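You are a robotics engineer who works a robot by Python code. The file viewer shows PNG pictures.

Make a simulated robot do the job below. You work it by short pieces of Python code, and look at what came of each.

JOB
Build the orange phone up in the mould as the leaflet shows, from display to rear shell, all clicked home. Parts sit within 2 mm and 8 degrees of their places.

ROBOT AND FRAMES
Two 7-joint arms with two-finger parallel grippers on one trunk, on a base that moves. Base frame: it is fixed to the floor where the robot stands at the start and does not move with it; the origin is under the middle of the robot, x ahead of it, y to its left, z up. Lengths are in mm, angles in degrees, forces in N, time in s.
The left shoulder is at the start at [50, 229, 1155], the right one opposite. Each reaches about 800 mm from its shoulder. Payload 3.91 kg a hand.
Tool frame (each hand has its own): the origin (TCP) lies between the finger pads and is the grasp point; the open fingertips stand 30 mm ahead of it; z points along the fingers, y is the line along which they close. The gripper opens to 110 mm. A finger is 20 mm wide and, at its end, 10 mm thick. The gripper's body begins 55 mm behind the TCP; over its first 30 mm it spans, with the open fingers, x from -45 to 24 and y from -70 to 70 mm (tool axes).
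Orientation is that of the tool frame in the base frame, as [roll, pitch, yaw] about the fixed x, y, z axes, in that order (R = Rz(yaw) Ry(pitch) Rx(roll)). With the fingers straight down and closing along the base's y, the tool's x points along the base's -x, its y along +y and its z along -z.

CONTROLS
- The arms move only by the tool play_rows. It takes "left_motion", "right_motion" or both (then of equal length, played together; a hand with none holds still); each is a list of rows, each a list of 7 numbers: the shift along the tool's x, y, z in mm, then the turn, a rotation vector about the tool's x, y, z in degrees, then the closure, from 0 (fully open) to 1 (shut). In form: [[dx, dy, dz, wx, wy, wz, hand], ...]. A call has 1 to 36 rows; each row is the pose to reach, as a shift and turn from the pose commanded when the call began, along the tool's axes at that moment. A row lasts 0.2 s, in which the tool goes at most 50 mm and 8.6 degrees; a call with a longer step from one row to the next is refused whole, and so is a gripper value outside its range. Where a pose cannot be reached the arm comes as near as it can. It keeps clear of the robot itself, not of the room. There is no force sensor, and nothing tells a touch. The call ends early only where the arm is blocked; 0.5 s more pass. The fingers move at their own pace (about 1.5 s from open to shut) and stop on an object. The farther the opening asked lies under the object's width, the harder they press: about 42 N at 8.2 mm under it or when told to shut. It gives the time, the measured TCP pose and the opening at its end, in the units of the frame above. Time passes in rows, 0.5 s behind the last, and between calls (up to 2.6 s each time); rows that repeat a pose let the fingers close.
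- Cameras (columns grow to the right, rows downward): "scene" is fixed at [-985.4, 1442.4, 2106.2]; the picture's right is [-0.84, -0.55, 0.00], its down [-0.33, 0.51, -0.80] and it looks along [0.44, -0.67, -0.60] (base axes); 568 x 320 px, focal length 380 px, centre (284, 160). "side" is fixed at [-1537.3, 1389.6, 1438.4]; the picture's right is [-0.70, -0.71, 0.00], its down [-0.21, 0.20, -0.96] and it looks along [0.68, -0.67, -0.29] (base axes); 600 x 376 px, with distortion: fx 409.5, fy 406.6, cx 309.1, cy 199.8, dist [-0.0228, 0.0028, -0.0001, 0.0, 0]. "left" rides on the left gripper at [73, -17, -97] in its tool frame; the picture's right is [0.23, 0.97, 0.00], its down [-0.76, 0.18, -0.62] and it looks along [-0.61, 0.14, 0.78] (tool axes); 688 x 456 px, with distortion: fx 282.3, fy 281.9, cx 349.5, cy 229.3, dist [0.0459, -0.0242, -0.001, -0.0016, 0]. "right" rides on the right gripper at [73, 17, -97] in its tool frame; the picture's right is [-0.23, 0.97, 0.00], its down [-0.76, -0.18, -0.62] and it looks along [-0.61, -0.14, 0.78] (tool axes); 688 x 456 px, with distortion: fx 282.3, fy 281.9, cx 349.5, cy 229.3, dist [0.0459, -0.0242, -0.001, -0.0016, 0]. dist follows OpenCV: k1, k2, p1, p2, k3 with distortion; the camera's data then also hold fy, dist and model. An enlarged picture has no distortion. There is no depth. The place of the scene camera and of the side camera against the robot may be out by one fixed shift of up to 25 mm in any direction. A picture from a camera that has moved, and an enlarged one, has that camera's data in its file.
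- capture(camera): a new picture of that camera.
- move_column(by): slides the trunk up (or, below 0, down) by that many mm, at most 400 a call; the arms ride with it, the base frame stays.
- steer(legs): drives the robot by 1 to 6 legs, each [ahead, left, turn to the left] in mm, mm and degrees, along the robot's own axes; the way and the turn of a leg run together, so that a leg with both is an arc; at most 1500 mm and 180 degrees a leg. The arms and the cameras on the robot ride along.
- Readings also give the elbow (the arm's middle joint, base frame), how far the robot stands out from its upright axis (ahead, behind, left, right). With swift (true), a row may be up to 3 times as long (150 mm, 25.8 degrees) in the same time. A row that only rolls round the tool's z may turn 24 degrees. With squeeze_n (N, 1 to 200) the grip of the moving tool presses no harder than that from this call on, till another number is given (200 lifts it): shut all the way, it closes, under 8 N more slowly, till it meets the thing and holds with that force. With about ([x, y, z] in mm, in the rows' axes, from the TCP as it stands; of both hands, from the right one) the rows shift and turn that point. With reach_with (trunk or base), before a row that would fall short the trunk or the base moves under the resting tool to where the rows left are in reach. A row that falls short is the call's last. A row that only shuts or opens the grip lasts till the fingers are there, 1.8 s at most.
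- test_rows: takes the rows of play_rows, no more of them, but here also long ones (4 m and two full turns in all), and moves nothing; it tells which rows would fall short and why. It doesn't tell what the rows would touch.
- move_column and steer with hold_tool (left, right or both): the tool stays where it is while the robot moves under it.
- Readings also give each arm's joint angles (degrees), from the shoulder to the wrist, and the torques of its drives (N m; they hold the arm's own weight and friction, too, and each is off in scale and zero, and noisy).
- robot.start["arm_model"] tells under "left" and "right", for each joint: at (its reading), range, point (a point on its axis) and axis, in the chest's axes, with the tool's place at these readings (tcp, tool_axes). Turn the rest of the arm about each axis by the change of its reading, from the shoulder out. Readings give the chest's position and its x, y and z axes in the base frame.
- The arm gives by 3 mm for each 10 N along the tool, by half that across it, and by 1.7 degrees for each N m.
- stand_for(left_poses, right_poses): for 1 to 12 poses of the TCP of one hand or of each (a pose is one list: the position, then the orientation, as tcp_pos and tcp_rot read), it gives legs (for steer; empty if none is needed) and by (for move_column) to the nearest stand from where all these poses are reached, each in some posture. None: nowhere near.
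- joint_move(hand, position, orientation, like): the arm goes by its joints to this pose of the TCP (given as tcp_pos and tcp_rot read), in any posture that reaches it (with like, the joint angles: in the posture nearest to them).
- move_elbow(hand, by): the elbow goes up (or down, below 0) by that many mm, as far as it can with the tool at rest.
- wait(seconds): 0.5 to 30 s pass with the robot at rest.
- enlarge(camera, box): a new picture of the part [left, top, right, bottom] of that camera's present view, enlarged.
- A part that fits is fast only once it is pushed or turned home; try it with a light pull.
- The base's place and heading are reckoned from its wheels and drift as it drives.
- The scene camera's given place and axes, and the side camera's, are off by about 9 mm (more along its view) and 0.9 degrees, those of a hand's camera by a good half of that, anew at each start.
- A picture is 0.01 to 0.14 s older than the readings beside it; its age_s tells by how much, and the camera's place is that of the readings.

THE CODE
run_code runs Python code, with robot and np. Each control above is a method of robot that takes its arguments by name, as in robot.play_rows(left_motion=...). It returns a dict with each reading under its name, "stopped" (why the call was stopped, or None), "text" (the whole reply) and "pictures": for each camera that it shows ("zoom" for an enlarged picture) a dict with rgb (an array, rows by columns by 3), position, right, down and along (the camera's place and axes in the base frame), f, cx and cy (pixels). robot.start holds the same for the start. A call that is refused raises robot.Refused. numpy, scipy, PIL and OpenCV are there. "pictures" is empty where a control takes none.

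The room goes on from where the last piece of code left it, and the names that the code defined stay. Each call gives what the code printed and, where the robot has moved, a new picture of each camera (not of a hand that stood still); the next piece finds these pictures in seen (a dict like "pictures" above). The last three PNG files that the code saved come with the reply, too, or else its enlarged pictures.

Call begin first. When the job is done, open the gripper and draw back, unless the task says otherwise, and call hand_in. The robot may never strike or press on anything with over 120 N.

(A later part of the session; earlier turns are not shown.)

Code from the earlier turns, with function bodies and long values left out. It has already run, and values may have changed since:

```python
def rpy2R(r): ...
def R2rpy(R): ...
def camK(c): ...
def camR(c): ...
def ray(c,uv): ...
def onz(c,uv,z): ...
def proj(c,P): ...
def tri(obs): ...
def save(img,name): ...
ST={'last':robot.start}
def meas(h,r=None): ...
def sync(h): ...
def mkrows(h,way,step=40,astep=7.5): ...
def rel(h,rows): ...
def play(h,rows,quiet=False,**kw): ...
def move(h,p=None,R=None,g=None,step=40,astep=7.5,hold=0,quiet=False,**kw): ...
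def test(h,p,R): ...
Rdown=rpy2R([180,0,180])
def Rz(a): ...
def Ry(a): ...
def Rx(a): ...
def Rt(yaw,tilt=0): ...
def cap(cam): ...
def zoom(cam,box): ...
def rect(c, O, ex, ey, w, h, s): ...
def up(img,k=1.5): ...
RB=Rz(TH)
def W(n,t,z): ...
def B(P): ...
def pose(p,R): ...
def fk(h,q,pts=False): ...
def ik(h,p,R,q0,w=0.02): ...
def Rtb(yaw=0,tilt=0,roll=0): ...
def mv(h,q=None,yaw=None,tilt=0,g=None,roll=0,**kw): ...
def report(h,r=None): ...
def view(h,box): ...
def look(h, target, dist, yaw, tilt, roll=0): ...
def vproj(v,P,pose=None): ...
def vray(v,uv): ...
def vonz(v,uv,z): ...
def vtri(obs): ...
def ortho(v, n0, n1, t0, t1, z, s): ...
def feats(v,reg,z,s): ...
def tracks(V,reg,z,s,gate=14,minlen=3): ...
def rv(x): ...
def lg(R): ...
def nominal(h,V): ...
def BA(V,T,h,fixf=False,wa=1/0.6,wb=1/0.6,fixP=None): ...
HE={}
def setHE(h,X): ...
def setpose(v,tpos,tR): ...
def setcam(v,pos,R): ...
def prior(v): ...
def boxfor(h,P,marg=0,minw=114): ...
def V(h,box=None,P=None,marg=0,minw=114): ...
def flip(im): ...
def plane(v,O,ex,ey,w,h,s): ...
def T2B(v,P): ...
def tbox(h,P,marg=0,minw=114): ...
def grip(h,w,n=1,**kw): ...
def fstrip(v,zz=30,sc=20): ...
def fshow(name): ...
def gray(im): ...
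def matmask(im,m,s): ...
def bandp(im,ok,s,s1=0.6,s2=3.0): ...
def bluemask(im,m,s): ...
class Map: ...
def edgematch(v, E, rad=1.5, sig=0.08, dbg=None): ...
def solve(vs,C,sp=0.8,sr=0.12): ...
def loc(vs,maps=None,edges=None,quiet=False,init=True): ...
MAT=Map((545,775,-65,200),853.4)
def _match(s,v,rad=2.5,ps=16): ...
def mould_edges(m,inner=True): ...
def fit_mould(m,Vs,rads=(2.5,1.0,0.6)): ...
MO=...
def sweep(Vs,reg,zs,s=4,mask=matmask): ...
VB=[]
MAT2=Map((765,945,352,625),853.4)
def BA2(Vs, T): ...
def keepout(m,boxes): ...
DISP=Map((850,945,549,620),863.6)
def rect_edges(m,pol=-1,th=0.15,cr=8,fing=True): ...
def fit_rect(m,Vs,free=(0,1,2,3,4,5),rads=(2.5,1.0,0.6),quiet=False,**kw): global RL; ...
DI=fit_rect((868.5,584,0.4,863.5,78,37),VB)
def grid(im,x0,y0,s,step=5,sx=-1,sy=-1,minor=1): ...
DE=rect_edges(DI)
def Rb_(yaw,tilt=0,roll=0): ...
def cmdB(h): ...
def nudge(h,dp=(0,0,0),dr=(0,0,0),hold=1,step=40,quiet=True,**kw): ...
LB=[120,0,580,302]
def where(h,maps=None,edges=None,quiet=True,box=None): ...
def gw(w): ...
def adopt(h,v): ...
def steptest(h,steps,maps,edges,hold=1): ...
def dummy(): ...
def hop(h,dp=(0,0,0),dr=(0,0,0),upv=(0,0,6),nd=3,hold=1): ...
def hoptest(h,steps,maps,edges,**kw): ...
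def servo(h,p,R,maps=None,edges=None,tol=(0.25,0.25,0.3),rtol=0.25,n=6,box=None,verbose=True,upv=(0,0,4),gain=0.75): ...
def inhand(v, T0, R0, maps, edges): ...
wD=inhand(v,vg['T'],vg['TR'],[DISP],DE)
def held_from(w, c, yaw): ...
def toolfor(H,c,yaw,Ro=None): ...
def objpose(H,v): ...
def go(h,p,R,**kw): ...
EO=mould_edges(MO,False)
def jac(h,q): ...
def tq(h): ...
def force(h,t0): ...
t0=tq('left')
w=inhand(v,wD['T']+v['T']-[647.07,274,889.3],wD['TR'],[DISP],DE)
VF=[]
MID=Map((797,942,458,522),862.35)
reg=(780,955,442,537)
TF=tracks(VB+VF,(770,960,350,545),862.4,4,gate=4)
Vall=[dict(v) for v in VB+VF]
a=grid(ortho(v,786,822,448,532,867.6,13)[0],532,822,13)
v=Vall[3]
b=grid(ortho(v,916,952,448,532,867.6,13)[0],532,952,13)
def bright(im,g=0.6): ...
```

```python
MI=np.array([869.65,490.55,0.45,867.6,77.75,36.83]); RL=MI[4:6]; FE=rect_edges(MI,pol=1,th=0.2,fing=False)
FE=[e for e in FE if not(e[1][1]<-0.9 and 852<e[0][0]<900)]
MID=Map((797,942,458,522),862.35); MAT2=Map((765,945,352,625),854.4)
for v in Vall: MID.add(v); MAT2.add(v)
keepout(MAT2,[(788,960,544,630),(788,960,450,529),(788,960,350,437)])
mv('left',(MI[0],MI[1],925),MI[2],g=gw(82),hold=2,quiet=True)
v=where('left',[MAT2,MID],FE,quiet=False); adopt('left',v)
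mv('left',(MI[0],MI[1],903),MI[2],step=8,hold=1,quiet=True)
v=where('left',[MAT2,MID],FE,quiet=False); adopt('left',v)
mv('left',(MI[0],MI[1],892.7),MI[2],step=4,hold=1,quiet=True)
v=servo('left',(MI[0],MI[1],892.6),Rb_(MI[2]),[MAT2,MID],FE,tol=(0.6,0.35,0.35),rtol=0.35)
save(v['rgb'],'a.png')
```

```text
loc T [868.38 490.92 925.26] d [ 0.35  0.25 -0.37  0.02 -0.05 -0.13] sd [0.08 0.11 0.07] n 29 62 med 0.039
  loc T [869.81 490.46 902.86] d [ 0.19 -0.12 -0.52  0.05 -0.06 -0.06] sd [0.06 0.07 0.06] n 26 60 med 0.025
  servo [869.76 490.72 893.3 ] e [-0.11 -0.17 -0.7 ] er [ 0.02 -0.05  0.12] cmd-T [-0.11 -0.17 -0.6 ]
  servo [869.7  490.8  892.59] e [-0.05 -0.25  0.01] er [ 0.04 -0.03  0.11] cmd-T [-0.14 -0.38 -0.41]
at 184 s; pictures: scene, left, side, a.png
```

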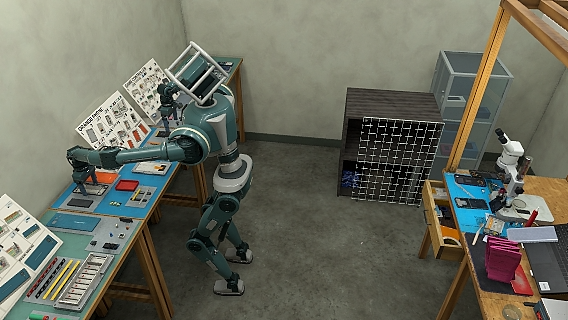

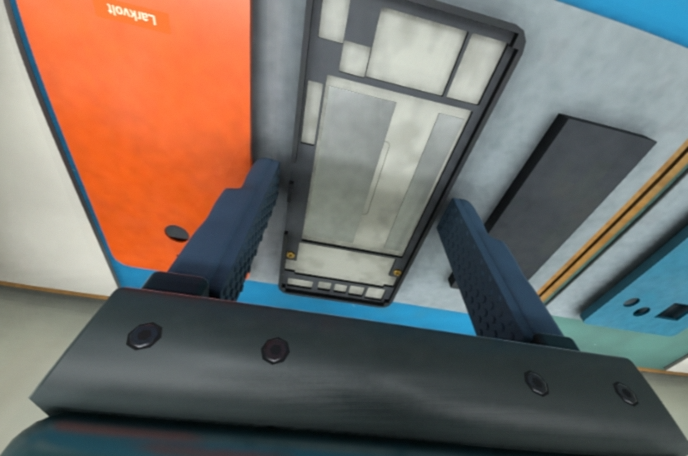

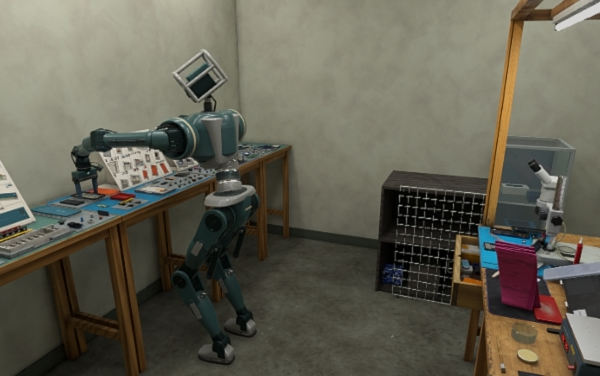

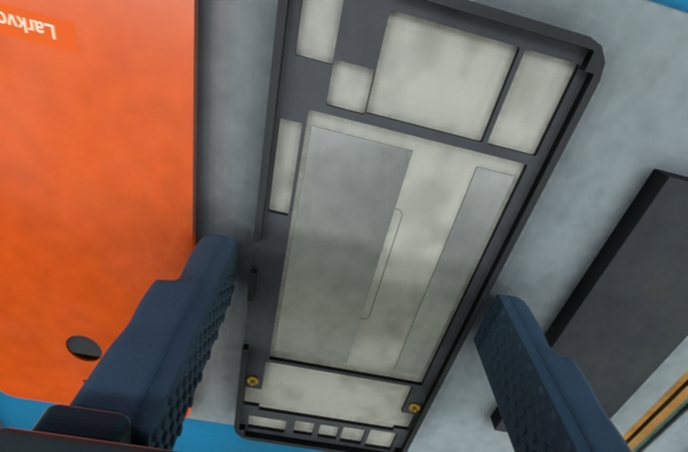

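```python
vg=v
r=move('left',g=gw(60),hold=3,squeeze_n=15)
nudge('left',(0,0,12),step=4,quiet=False)
v=V('left',LB); wF=inhand(v,vg['T'],vg['TR'],[MID],FE)
HF=held_from(wF,(MI[0],MI[1],861.4),MI[2]); print(HF[0],lg(HF[1]@Rdown.T))
mv('left',(868,492,950),step=20,quiet=True)
mv('left',(670,490,960),step=30,quiet=True)
p,R=toolfor(HF,(647.2,273.65,864.54+2),MO[2])
go('left',p+[0,0,60],R,step=30,quiet=True)
go('left',p+[0,0,8],R,step=15,hold=1)
v=where('left',[MAT],EO,quiet=False); print(objpose(HF,v))
w=inhand(v,wF['T'],wF['TR'],[MID],FE)
save(v['rgb'],'a.png')
```

```text
left t 185.3 B [869.77 490.27 891.7 ] err [ 0.2  -0.15 -0.48] rerr [0.09 0.14 0.16] w 73.9 stop None
left t 186.2 B [869.53 489.28 904.4 ] err [-0.03 -1.14  0.22] rerr [0.09 0.14 0.16] w 73.9 stop None
inhand d [ 0.06 -0.18 -0.12  0.52 -0.06  0.45] 95 0.022119757093283447
[ 0.12 -0.33 31.07] [0.48 0.02 0.34]
left t 192.5 B [648.13 273.1  905.8 ] err [ 0.82 -0.62  0.19] rerr [-0.08  0.22 -0.1 ] w 73.9 stop None
  loc T [648.45 272.58 905.41] d [ 0.7  -1.03 -0.79 -0.02 -0.01  0.05] sd [0.05 0.07 0.04] n 34 42 med 0.047
(array([648.24, 272.43, 874.34]), array([-0.15,  0.18,  0.44]))
inhand d [ 0.07  0.07  0.   -0.1  -0.03 -0.01] 101 0.026912664941278308
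at 192 s; pictures: scene, left, side, a.png
```

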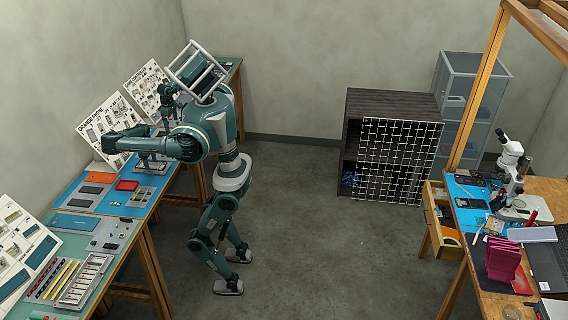

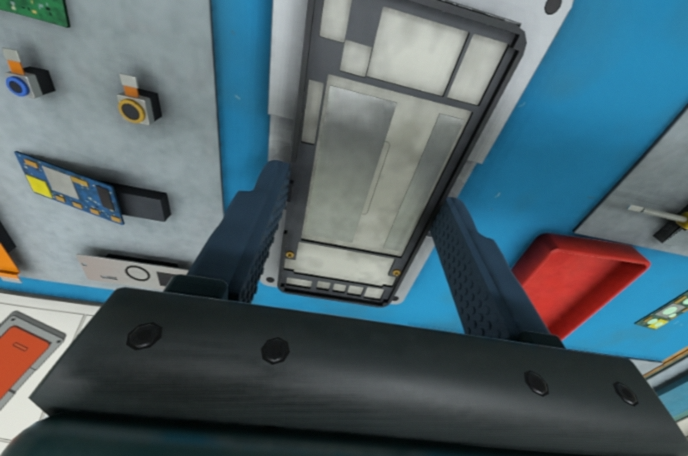

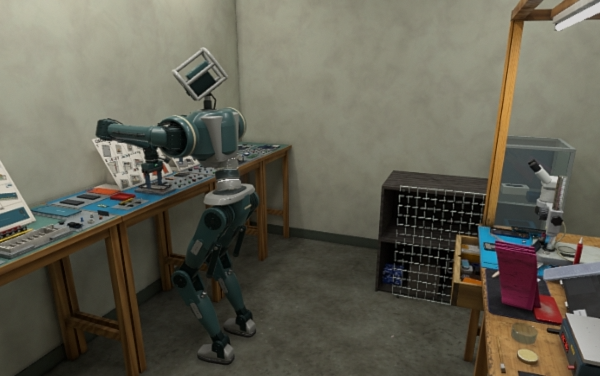

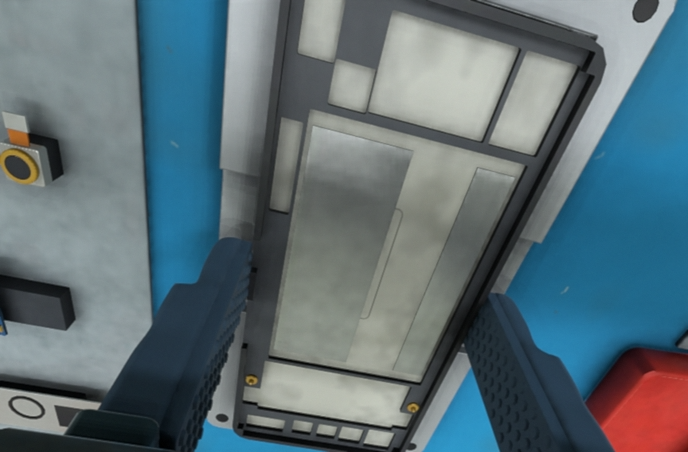

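```python
adopt('left',v)
p,R=toolfor(HF,(647.3,273.75,864.54+1.0),MO[2])
go('left',p+[0,0,0.5],R,step=3,hold=1,quiet=True)
v=servo('left',p,R,[MAT],EO,tol=(0.25,0.2,0.6),rtol=0.25,gain=0.55,n=8,upv=(0,0,3))
print(objpose(HF,v)); t0=tq('left')
ok=(abs(v['T']-p)<(0.3,0.25,0.7)).all()
if ok:
    for dz in (2.5,1.8):
        nudge('left',(0,0,-dz),step=1.3); v=where('left',[MAT],EO); w=inhand(v,wF['T'],wF['TR'],[MID],FE)
        print('T',v['T'],'cmd',cmdB('left')[0],objpose(held_from(w,(MI[0],MI[1],861.4),MI[2]),v),force('left',t0))
save(v['rgb'],'a.png')
```

```text
servo [647.71 273.79 897.55] e [-0.3   0.03 -0.94] er [-0.38  0.18  0.02] cmd-T [-0.3   0.03 -0.44]
  servo [646.86 274.37 896.82] e [ 0.55 -0.55 -0.21] er [0.12 0.29 0.01] cmd-T [ 0.39 -0.54 -0.23]
  servo [647.68 274.56 897.02] e [-0.27 -0.74 -0.4 ] er [ 0.21 -0.23  0.01] cmd-T [-0.13 -1.03 -0.54]
  servo [647.26 273.96 896.66] e [ 0.15 -0.15 -0.04] er [ 0.2  -0.2   0.02] cmd-T [ 0.14 -0.84 -0.4 ]
(array([647.04, 273.79, 865.59]), array([-0.2 ,  0.2 ,  0.44]))
inhand d [ 0.08  0.1  -0.01 -0.13 -0.08 -0.03] 105 0.026950148087504913
T [647.32 273.82 893.92] cmd [647.4  273.12 893.75] (array([647.01, 273.63, 862.87]), array([-0.05,  0.24,  0.46])) [ 0.35 -0.37 -0.9 ]
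inhand d [ 0.06  0.07  0.06 -0.15 -0.06 -0.01] 105 0.030940014142528185
T [647.23 273.6  893.61] cmd [647.4  273.12 891.95] (array([646.98, 273.37, 862.48]), array([-0.17,  0.16,  0.46])) [-0.06  0.08  3.95]
at 198 s; pictures: scene, left, side, a.png
```

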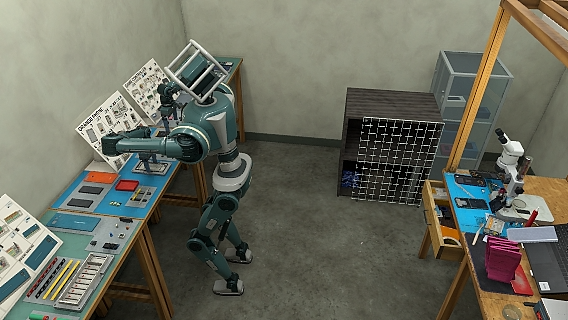

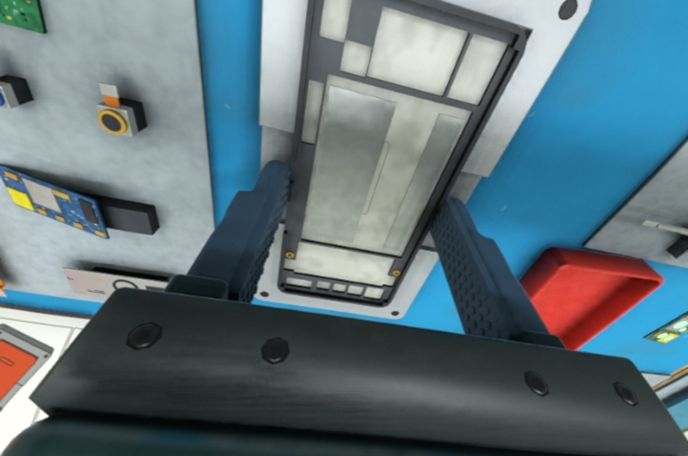

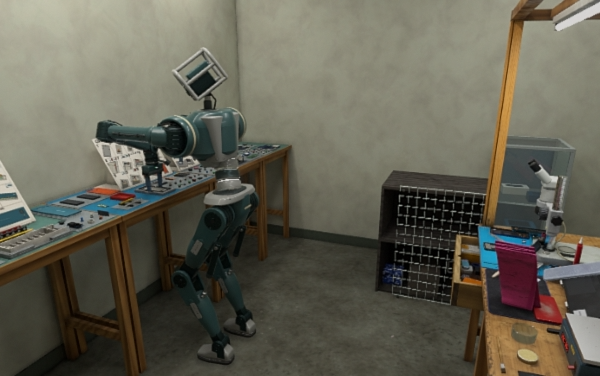

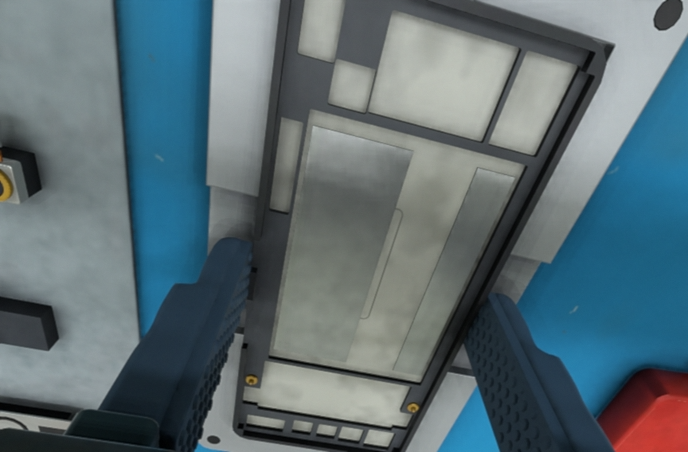

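```python
for dz in (1.5,1.5,1.5):
    nudge('left',(0,0,-dz),step=1.5); v=where('left',[MAT],EO); w=inhand(v,wF['T'],wF['TR'],[MID],FE)
    print('T',v['T'],'cmd',cmdB('left')[0],objpose(held_from(w,(MI[0],MI[1],861.4),MI[2]),v),force('left',t0))
dummy()
```

```text
inhand d [ 0.06 -0.   -0.02 -0.05 -0.05 -0.02] 106 0.031088207569799003
T [647.22 273.51 893.56] cmd [647.4  273.12 890.45] (array([646.96, 273.37, 862.51]), array([-0.12,  0.16,  0.47])) [-0.49  0.94  6.5 ]
inhand d [ 0.03 -0.   -0.03 -0.03 -0.06 -0.02] 105 0.026627693830050703
T [647.23 273.55 893.45] cmd [647.4  273.12 888.95] (array([647.  , 273.37, 862.41]), array([-0.21,  0.17,  0.48])) [-1.79  2.56 12.75]
inhand d [ 0.06 -0.08 -0.11  0.11 -0.1  -0.03] 105 0.03376587988665189
T [647.24 273.54 893.38] cmd [647.4  273.12 887.45] (array([646.98, 273.36, 862.42]), array([-0.34,  0.17,  0.47])) [-1.45  2.36 13.63]
at 200 s; pictures: scene, side
```

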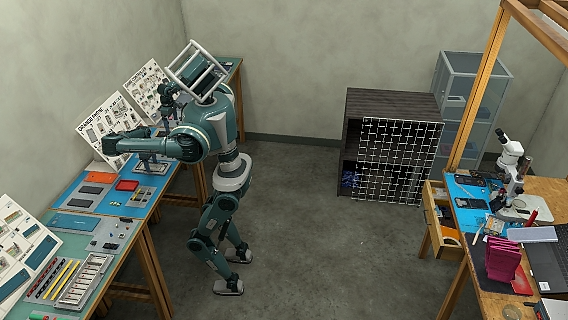

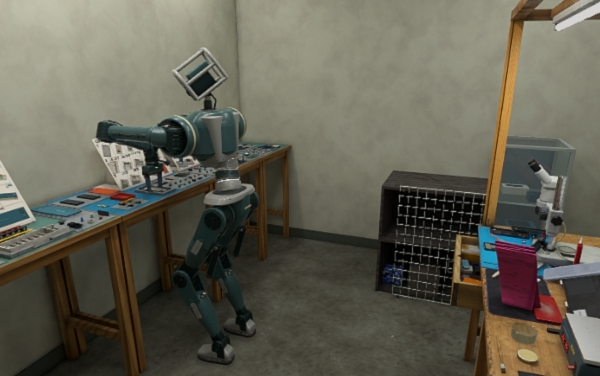

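```python
nudge('left',(0,0,5.9),step=2)
v=where('right',[MAT],[]); adopt('right',v)
qo=look('right',(655,237,864),250,90,50); print(qo,test('right',W(*qo),Rtb(90,50)))
x,e=ik('right',W(*qo),Rtb(90,50),np.array(ST['last']['right_joint angles'])); print(x,e,B(fk('right',x,True))[[3,5]])
print(qo+Rb_(90,50)@HE['right'][0])
```

```text
[656.69 131.36 961.46] right hand would fall short: row 9, 10, 11, 12, 13 (row 9: joint 7 at its end (1 is at the shoulder); short by 12.0 mm and 10.0 degrees; another posture of the arm reaches the last pose; with reach_with the robot looks for a place from which the rows are in reach)
[ 116.93   52.14 -147.    128.75 -118.47    2.25 -172.  ] 49.10640314159166 [[ 510.11 -207.44 1257.24]
 [ 601.55   11.89 1073.1 ]]
[644.73   8.08 964.53]
at 201 s; pictures: scene, side, 409_zoom.png
```

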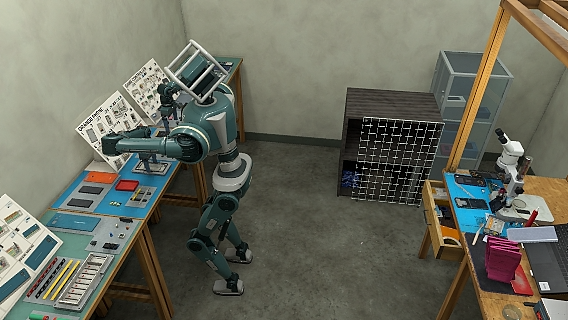

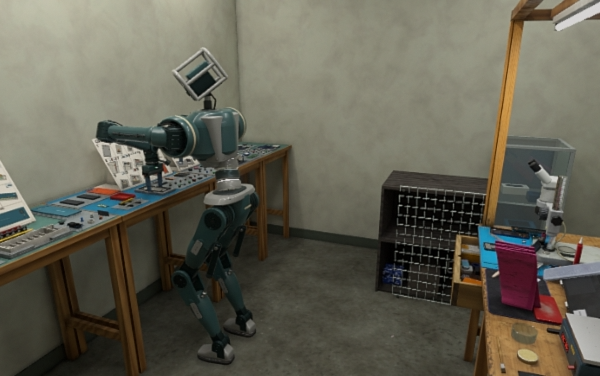

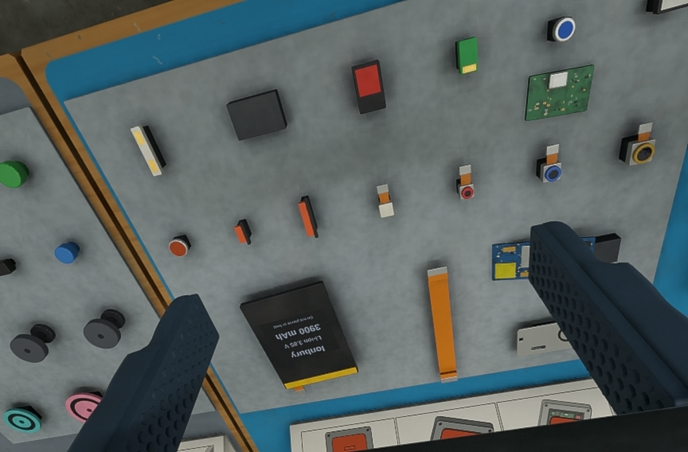

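```python
q=(680,70,945); R=Rb_(25,10,25); print(R[:,2], q+R@HE['right'][0], test('right',W(*q),RB@R))
mv('right',(660,40,990),13,g=gw(20),hold=4,quiet=True)
go('right',q,R,hold=1)
def sideview(h,P,minw=114):
    a=where(h,[MAT],EO,quiet=False,box=[200,0,688,321] if h=='right' else LB); v=V(h,P=P,minw=minw); setpose(v,a['T'],a['TR']); return v
s1=sideview('right',[(647,236,864)])
save(flip(s1['rgb']),'a.png')
```

```text
[-0.04  0.45 -0.89] [ 609.46    4.11 1022.67] every row is in reach
right t 203.2 B [682.8   70.14 945.5 ] err [2.8  0.14 0.5 ] rerr [-0.13  0.05 -0.32] w 20.4 stop None
  loc T [681.98  69.47 945.24] d [-0.52 -0.7  -0.19 -0.13 -0.07  0.03] sd [0.04 0.03 0.06] n 117 43 med 0.070
at 203 s; pictures: scene, right, side, a.png
```

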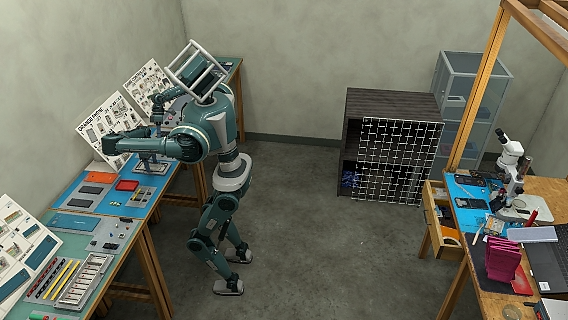

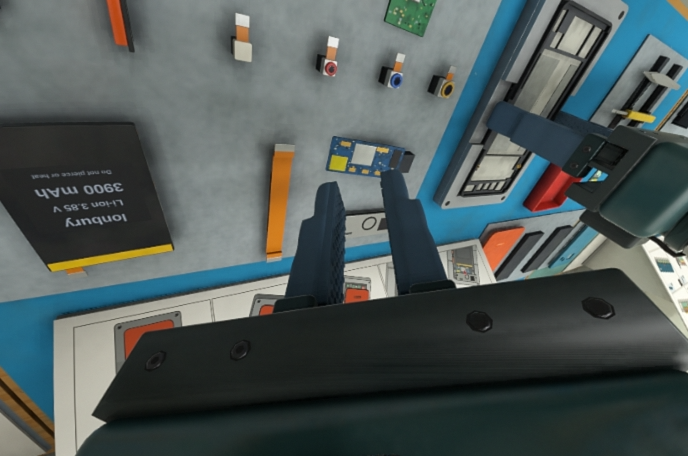

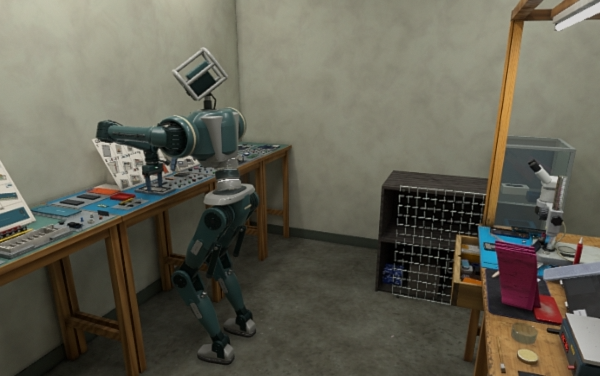

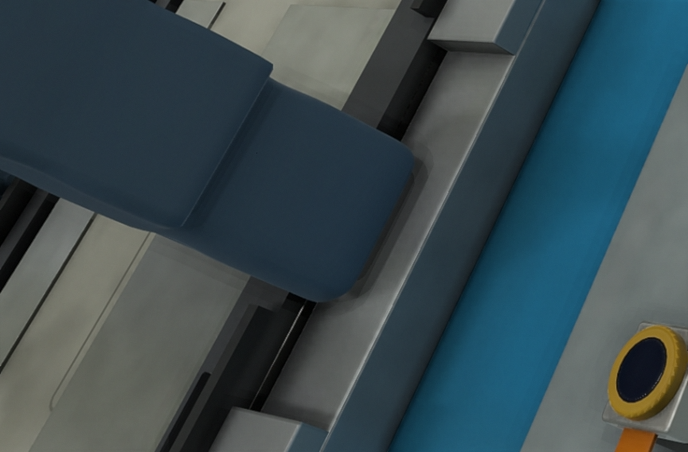

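```python
def sidepic(s): return grid(bright(plane(s,(612,236.6,872),(1,0,0),(0,0,-1),70,15,16),0.5),612,872,16,sx=1)
a=sidepic(s1)
v=where('left',[MAT],EO); print(v['T'],cmdB('left')[0])
nudge('left',(0,0,2.2),step=1.2); v=where('left',[MAT],EO); w=inhand(v,wF['T'],wF['TR'],[MID],FE)
print('T',v['T'],'cmd',cmdB('left')[0],objpose(held_from(w,(MI[0],MI[1],861.4),MI[2]),v),force('left',t0))
s2=sideview('right',[(647,236,864)])
save(np.vstack([a,sidepic(s2)]),'a.png')
```

```text
[647.16 273.4  893.75] [647.4  273.12 893.35]
inhand d [-0.02  0.01 -0.05 -0.02 -0.05 -0.02] 105 0.02448273845795419
T [647.09 273.5  895.71] cmd [647.4  273.12 895.55] (array([646.86, 273.54, 864.68]), array([0.22, 0.26, 0.48])) [ 0.64 -1.03 -2.44]
  loc T [681.76  69.45 945.43] d [ 0.07 -0.21 -0.38 -0.1  -0.03  0.01] sd [0.04 0.03 0.05] n 118 43 med 0.070
at 204 s; pictures: scene, side, a.png
```

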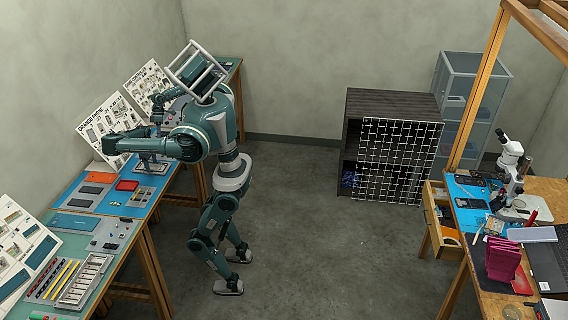

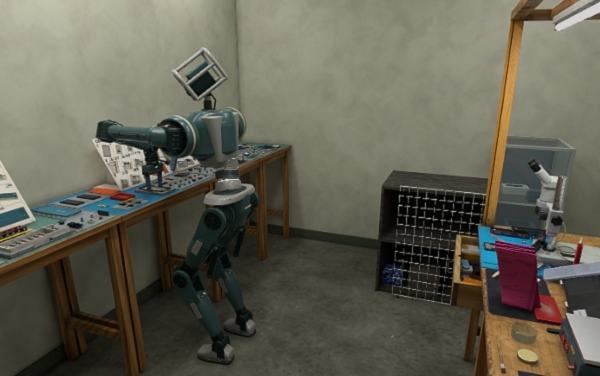

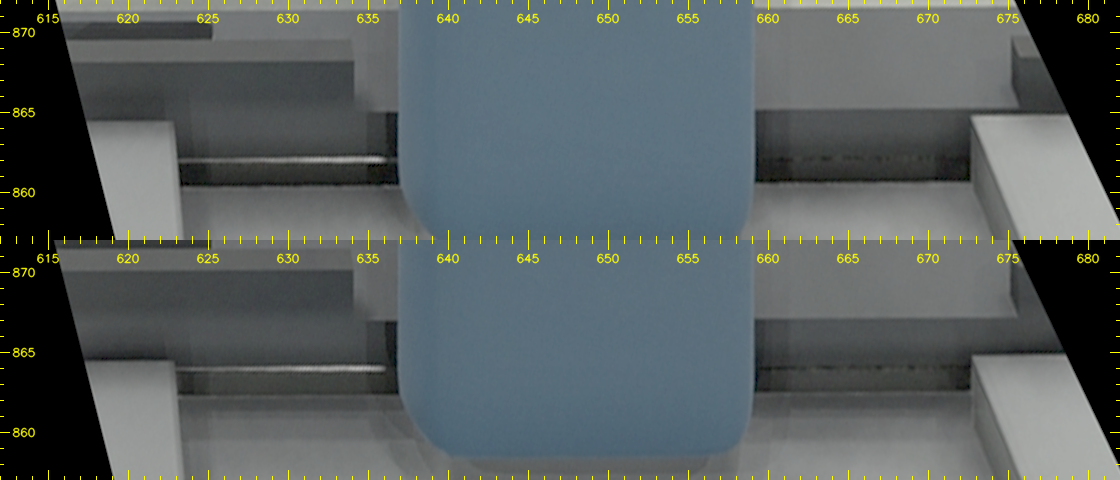

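```python
nudge('left',(0,0,-3.2),step=1.2); v=where('left',[MAT],EO); print(v['T'],force('left',t0))
grip('left',84,1); nudge('left',(0,0,25),step=8)
v=where('left',[MAT],EO,quiet=False); w=inhand(v,wF['T']+v['T']-[647.2,273.5,893.5],wF['TR'],[MID],FE); print(objpose(held_from(w,(MI[0],MI[1],861.4),MI[2]),v))
adopt('left',v)
mv('left',(640,300,990),0,quiet=True); mv('left',(600,560,1020),0,g=0,quiet=True)
mv('right',(660,100,990),0,g=0,hold=3,quiet=True)
```

```text
[647.33 273.44 893.65] [-0.3   0.13  2.74]
  loc T [647.02 273.35 917.62] d [ 0.13 -0.71 -0.36  0.01  0.01 -0.03] sd [0.05 0.04 0.04] n 36 75 med 0.048
inhand d [-0.04 -0.12 -0.09  0.23  0.06 -0.04] 127 0.026505707915340498
(array([647.  , 273.38, 862.51]), array([-0.19,  0.13,  0.47]))
at 211 s; pictures: scene, right, left, side, 425_zoom.png, 428_zoom.png
```

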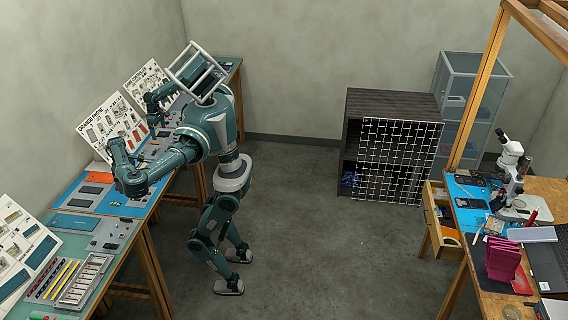

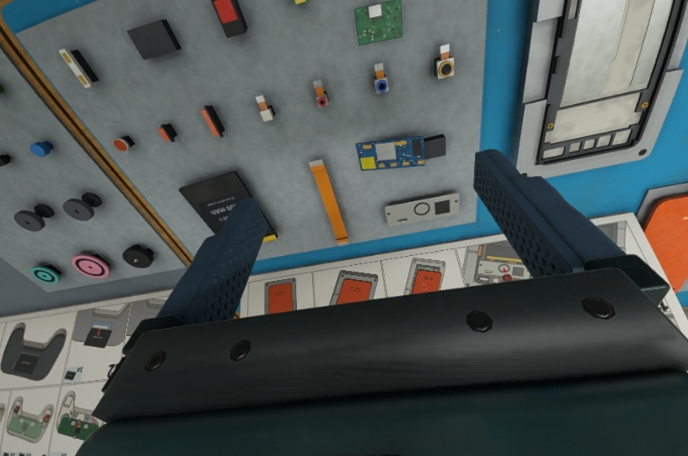

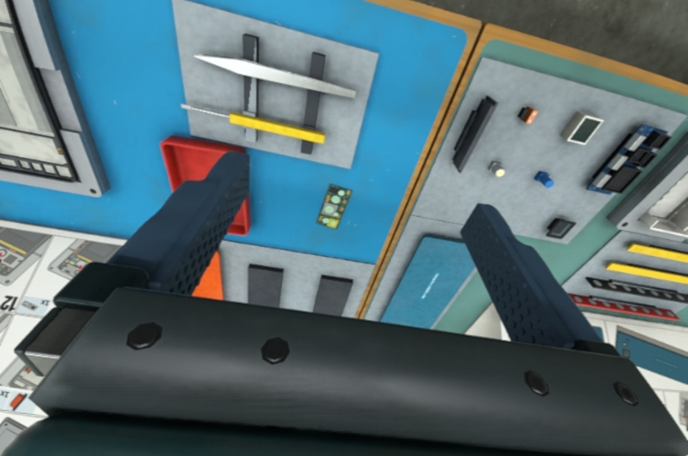

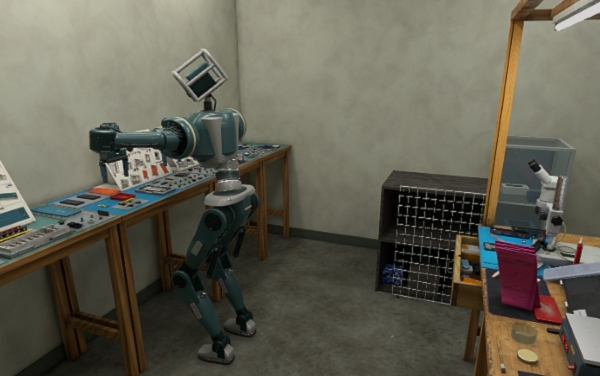

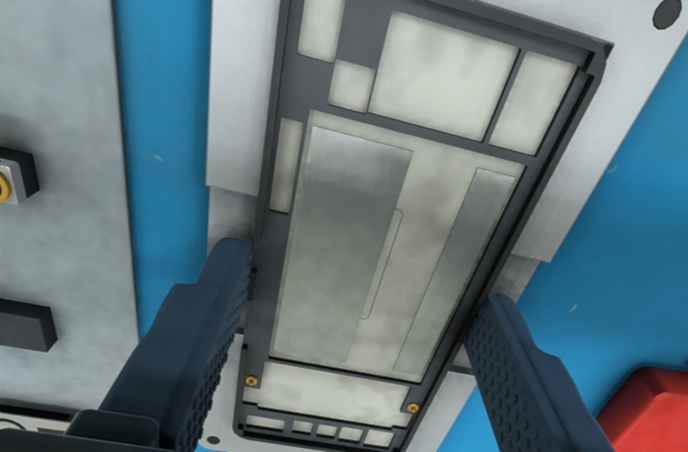

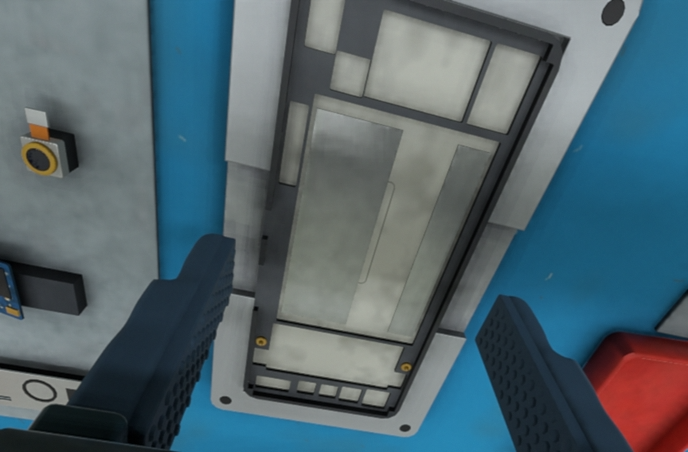

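```python
PH=np.array([647.0,273.38,0.47])
def P2B(a,b,z,ph=None):
    ph=PH if ph is None else ph; return np.array([ph[0],ph[1],0])+Rz(ph[2])@np.array([a,b,z],float)
def B2P(P,ph=None):
    ph=PH if ph is None else ph; return (np.array(P)-[ph[0],ph[1],0])@Rz(ph[2])
def portho(v,a0,a1,b0,b1,z,s,g=0.6,step=5,ph=None):
    R=Rz((PH if ph is None else ph)[2]); im=plane(v,P2B(a1,b1,z,ph),-R[:,1],-R[:,0],b1-b0,a1-a0,s)
    return grid(bright(im,g),b1,a1,s,step=step)
def shots(h,Ps,minw=150,maps=None,edges=None):
    a=where(h,maps or [MAT],EO if edges is None else edges,quiet=False); out=[]
    for P in Ps:
        v=V(h,P=P,minw=minw,marg=3); setpose(v,a['T'],a['TR']); out.append(v)
    return a,out
def corners(a0,a1,b0,b1,z=865): return [P2B(a,b,z) for a in (a0,a1) for b in (b0,b1)]
def camabove(h,P,H,yaw,tilt):
    R=Rb_(yaw,tilt); return np.array(P)+[0,0,H]-R@HE[h][0]
SV={}
for nm,a in (('near',-62),('far',58)):
    q=camabove('right',P2B(a,0,865),165,13,-17); print(q)
    mv('right',q,13,-17,hold=1)
    SV[nm]=shots('right',[corners(a-22,a+22,-39,39)])
save(np.vstack([portho(SV['far'][1][0],28,80,-39,39,865.1,14),portho(SV['near'][1][0],-80,-44,-39,39,865.1,14)]),'a.png')
```

```text
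[631.88 271.42 915.32]
right t 213.1 B [634.1  271.13 914.4 ] err [ 2.22 -0.29 -0.92] rerr [ 0.03  0.31 -0.23] w 110.1 stop None
  loc T [634.34 271.01 916.2 ] d [-0.01 -0.24  1.37  0.06  0.07  0.03] sd [0.06 0.04 0.06] n 46 75 med 0.056
[751.88 272.4  915.32]
right t 214.1 B [752.61 271.13 914.  ] err [ 0.74 -1.28 -1.32] rerr [ 0.1   0.43 -0.26] w 110.1 stop None
  loc T [753.5  271.05 914.97] d [ 0.73 -0.44  0.43  0.05  0.04 -0.03] sd [0.09 0.07 0.1 ] n 30 56 med 0.043
at 214 s; pictures: scene, right, side, a.png
```

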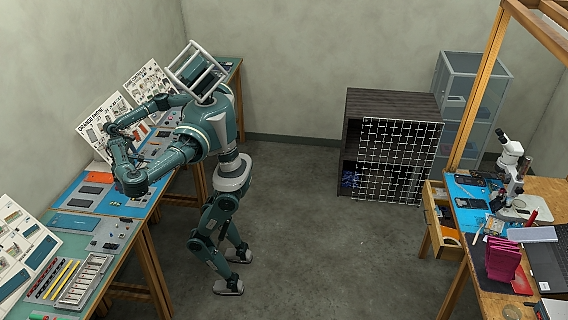

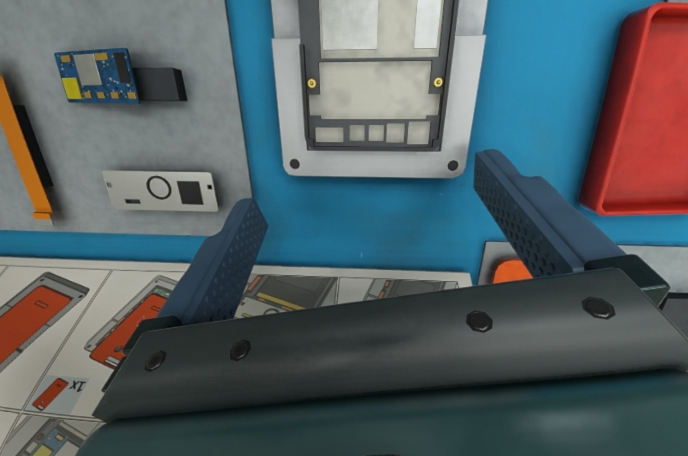

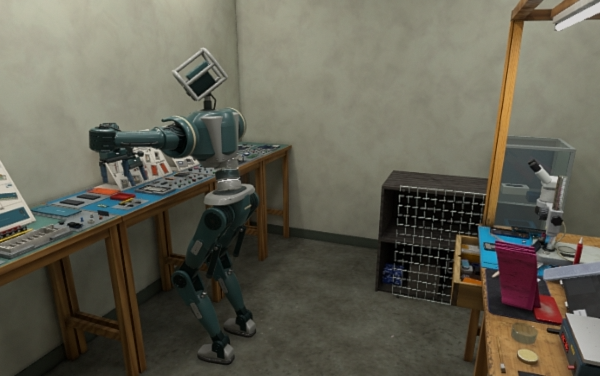

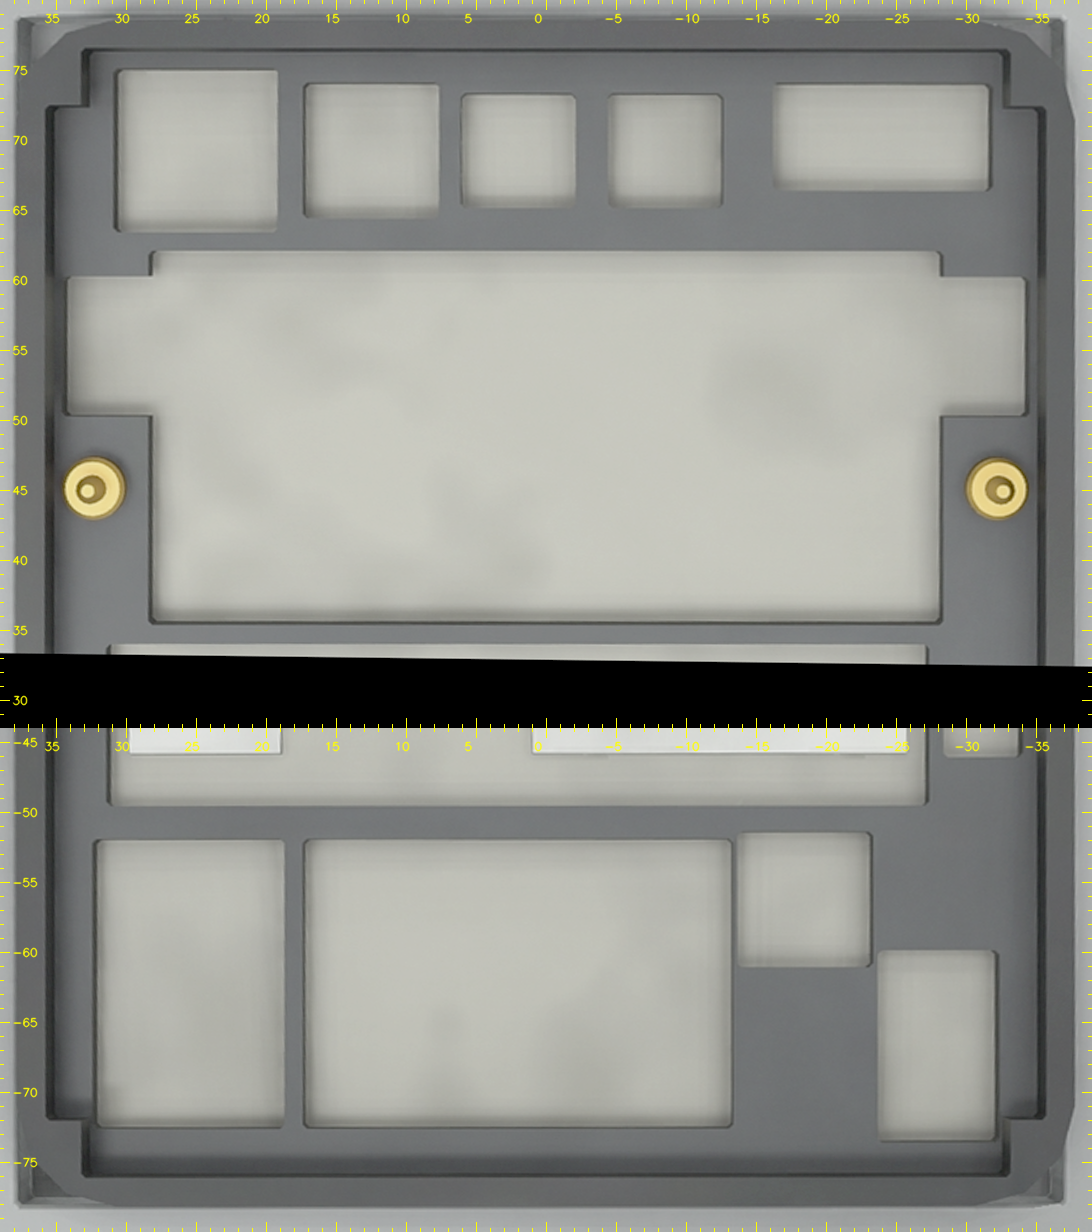

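```python
q=camabove('right',P2B(-8,-20,865),165,13,-17); print(q)
mv('right',q,13,-17,hold=1,quiet=True)
SV['mid']=shots('right',[corners(-50,-10,-39,-15),corners(-15,36,-39,-15)])
a=np.hstack([portho(SV['mid'][1][1],-16,36,-40,-20,865.1,16),portho(SV['mid'][1][0],-56,-4,-40,-20,865.1,16)])
q=(680,170,945); R=Rb_(25,10,25)
mv('right',(680,200,960),20,0,g=gw(20),hold=3,quiet=True); go('right',q,R,hold=1,quiet=True)
sa=where('right',[MAT],EO,quiet=False,box=[200,0,688,321]); 
sv=[]
for P in (corners(-20,36,-39,-28),corners(36,78,-39,-10)):
    v=V('right',P=P,marg=3); setpose(v,sa['T'],sa['TR']); sv.append(v)
save(a,'a.png')
save(np.vstack([portho(v,*r_,865.1,16) .transpose(1,0,2)[::-1] for v,r_ in zip(sv,((-22,38,-42,-22),(20,80,-42,-12)))]),'b.png')
```

```text
[686.04 251.86 915.32]
  loc T [687.64 249.68 915.31] d [ 0.01 -0.79  0.75 -0.05  0.14  0.02] sd [0.06 0.04 0.04] n 63 65 med 0.063
  loc T [682.16 169.19 944.85] d [-0.58 -0.17  0.51 -0.08 -0.01  0.05] sd [0.06 0.04 0.1 ] n 49 40 med 0.064
at 218 s; pictures: scene, right, side, a.png, b.png
```

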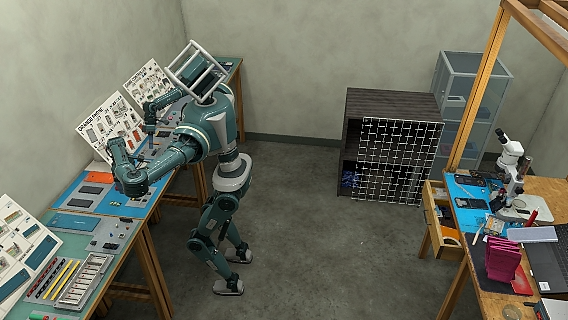

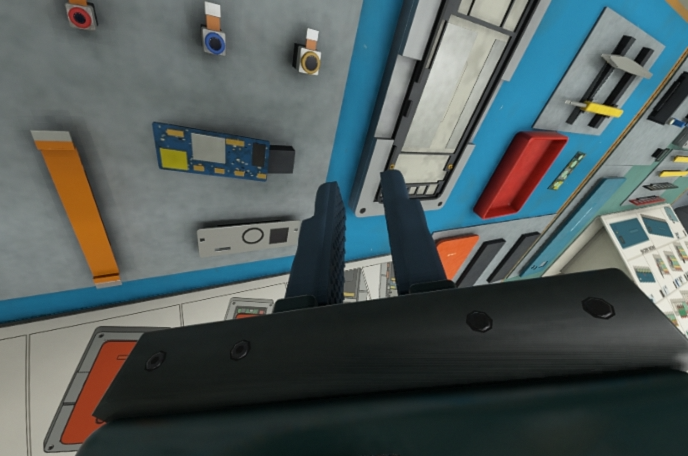

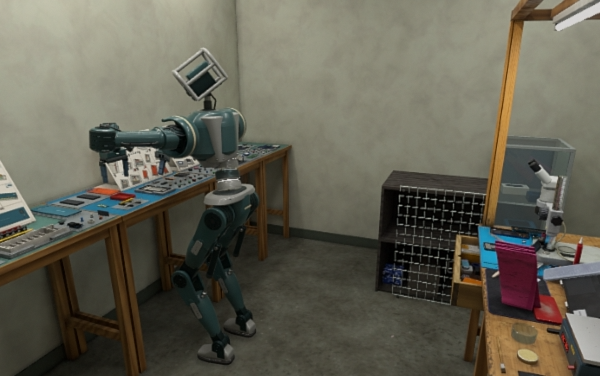

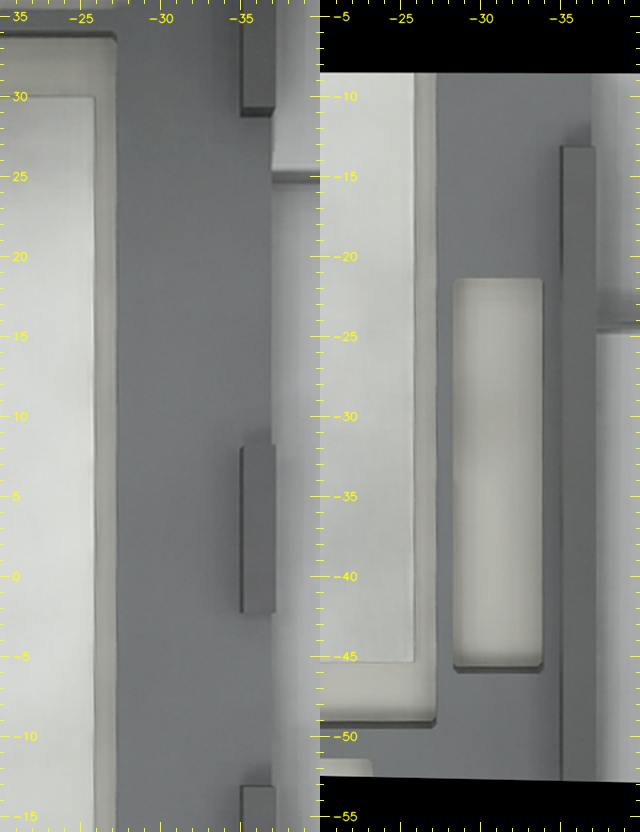

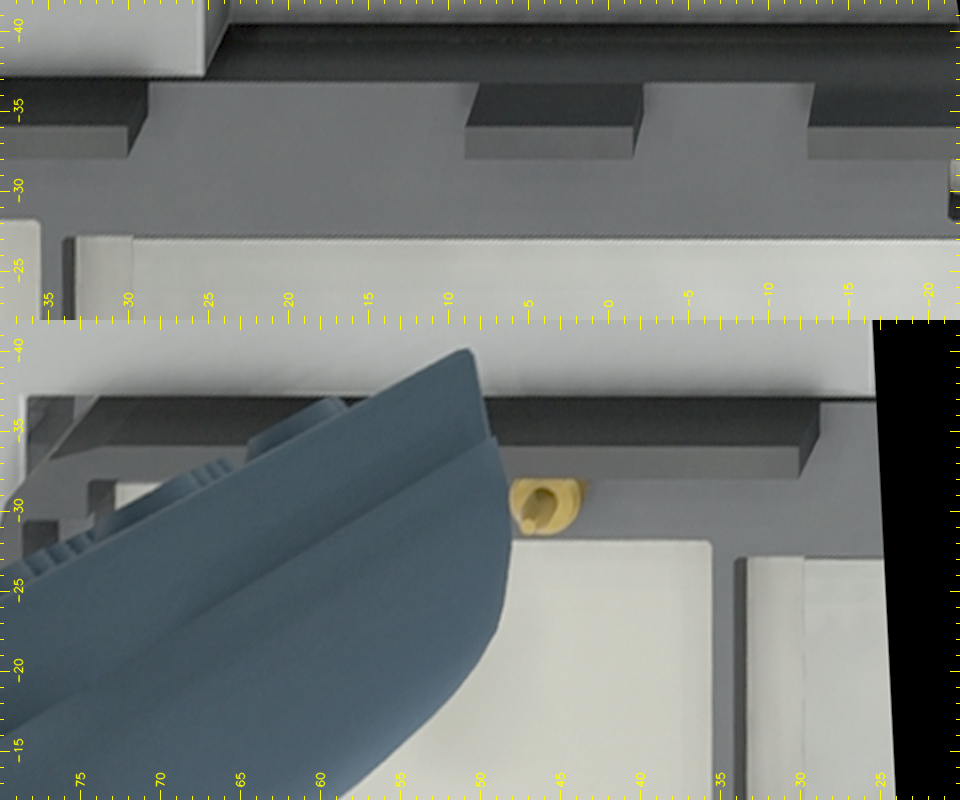

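```python
mv('right',(680,150,980),13,0,g=0,hold=3,quiet=True)
TOPV={}
for nm,P in (('a',(600,140,863)),('b',(600,60,863)),('c',(600,-10,863))):
    q=camabove('right',P,180,13,-17); mv('right',q,13,-17,hold=1,quiet=True)
    a=where('right',[MAT],EO,quiet=False); MAT.add(a); vs=[]
    for dn in (-28,30):
        v=V('right',P=[(P[0]+dn+i*26,P[1]+j*48,863) for i in (-1,1) for j in (-1,1)]); setpose(v,a['T'],a['TR']); vs.append(v)
    TOPV[nm]=(a,vs)
def bortho(v,n0,n1,t0,t1,z,s,g=0.7,step=5,minor=1): return grid(bright(ortho(v,n0,n1,t0,t1,z,s)[0],g),t1,n1,s,step=step,minor=minor)
save(bortho(TOPV['b'][0],545,775,-70,205,863,4,step=20,minor=5),'a.png')
```

```text
loc T [648.03 137.83 928.38] d [ 0.16 -0.35 -0.09  0.04  0.03  0.05] sd [0.06 0.04 0.05] n 187 5 med 0.067
  loc T [647.95  58.06 928.71] d [ 0.27 -0.15  0.38  0.07 -0.02  0.  ] sd [0.06 0.06 0.04] n 178 0 med 0.062
  loc T [647.74 -12.2  928.71] d [-0.21 -0.42  0.14  0.02 -0.01 -0.04] sd [0.08 0.09 0.07] n 126 0 med 0.064
at 222 s; pictures: scene, right, side, a.png
```

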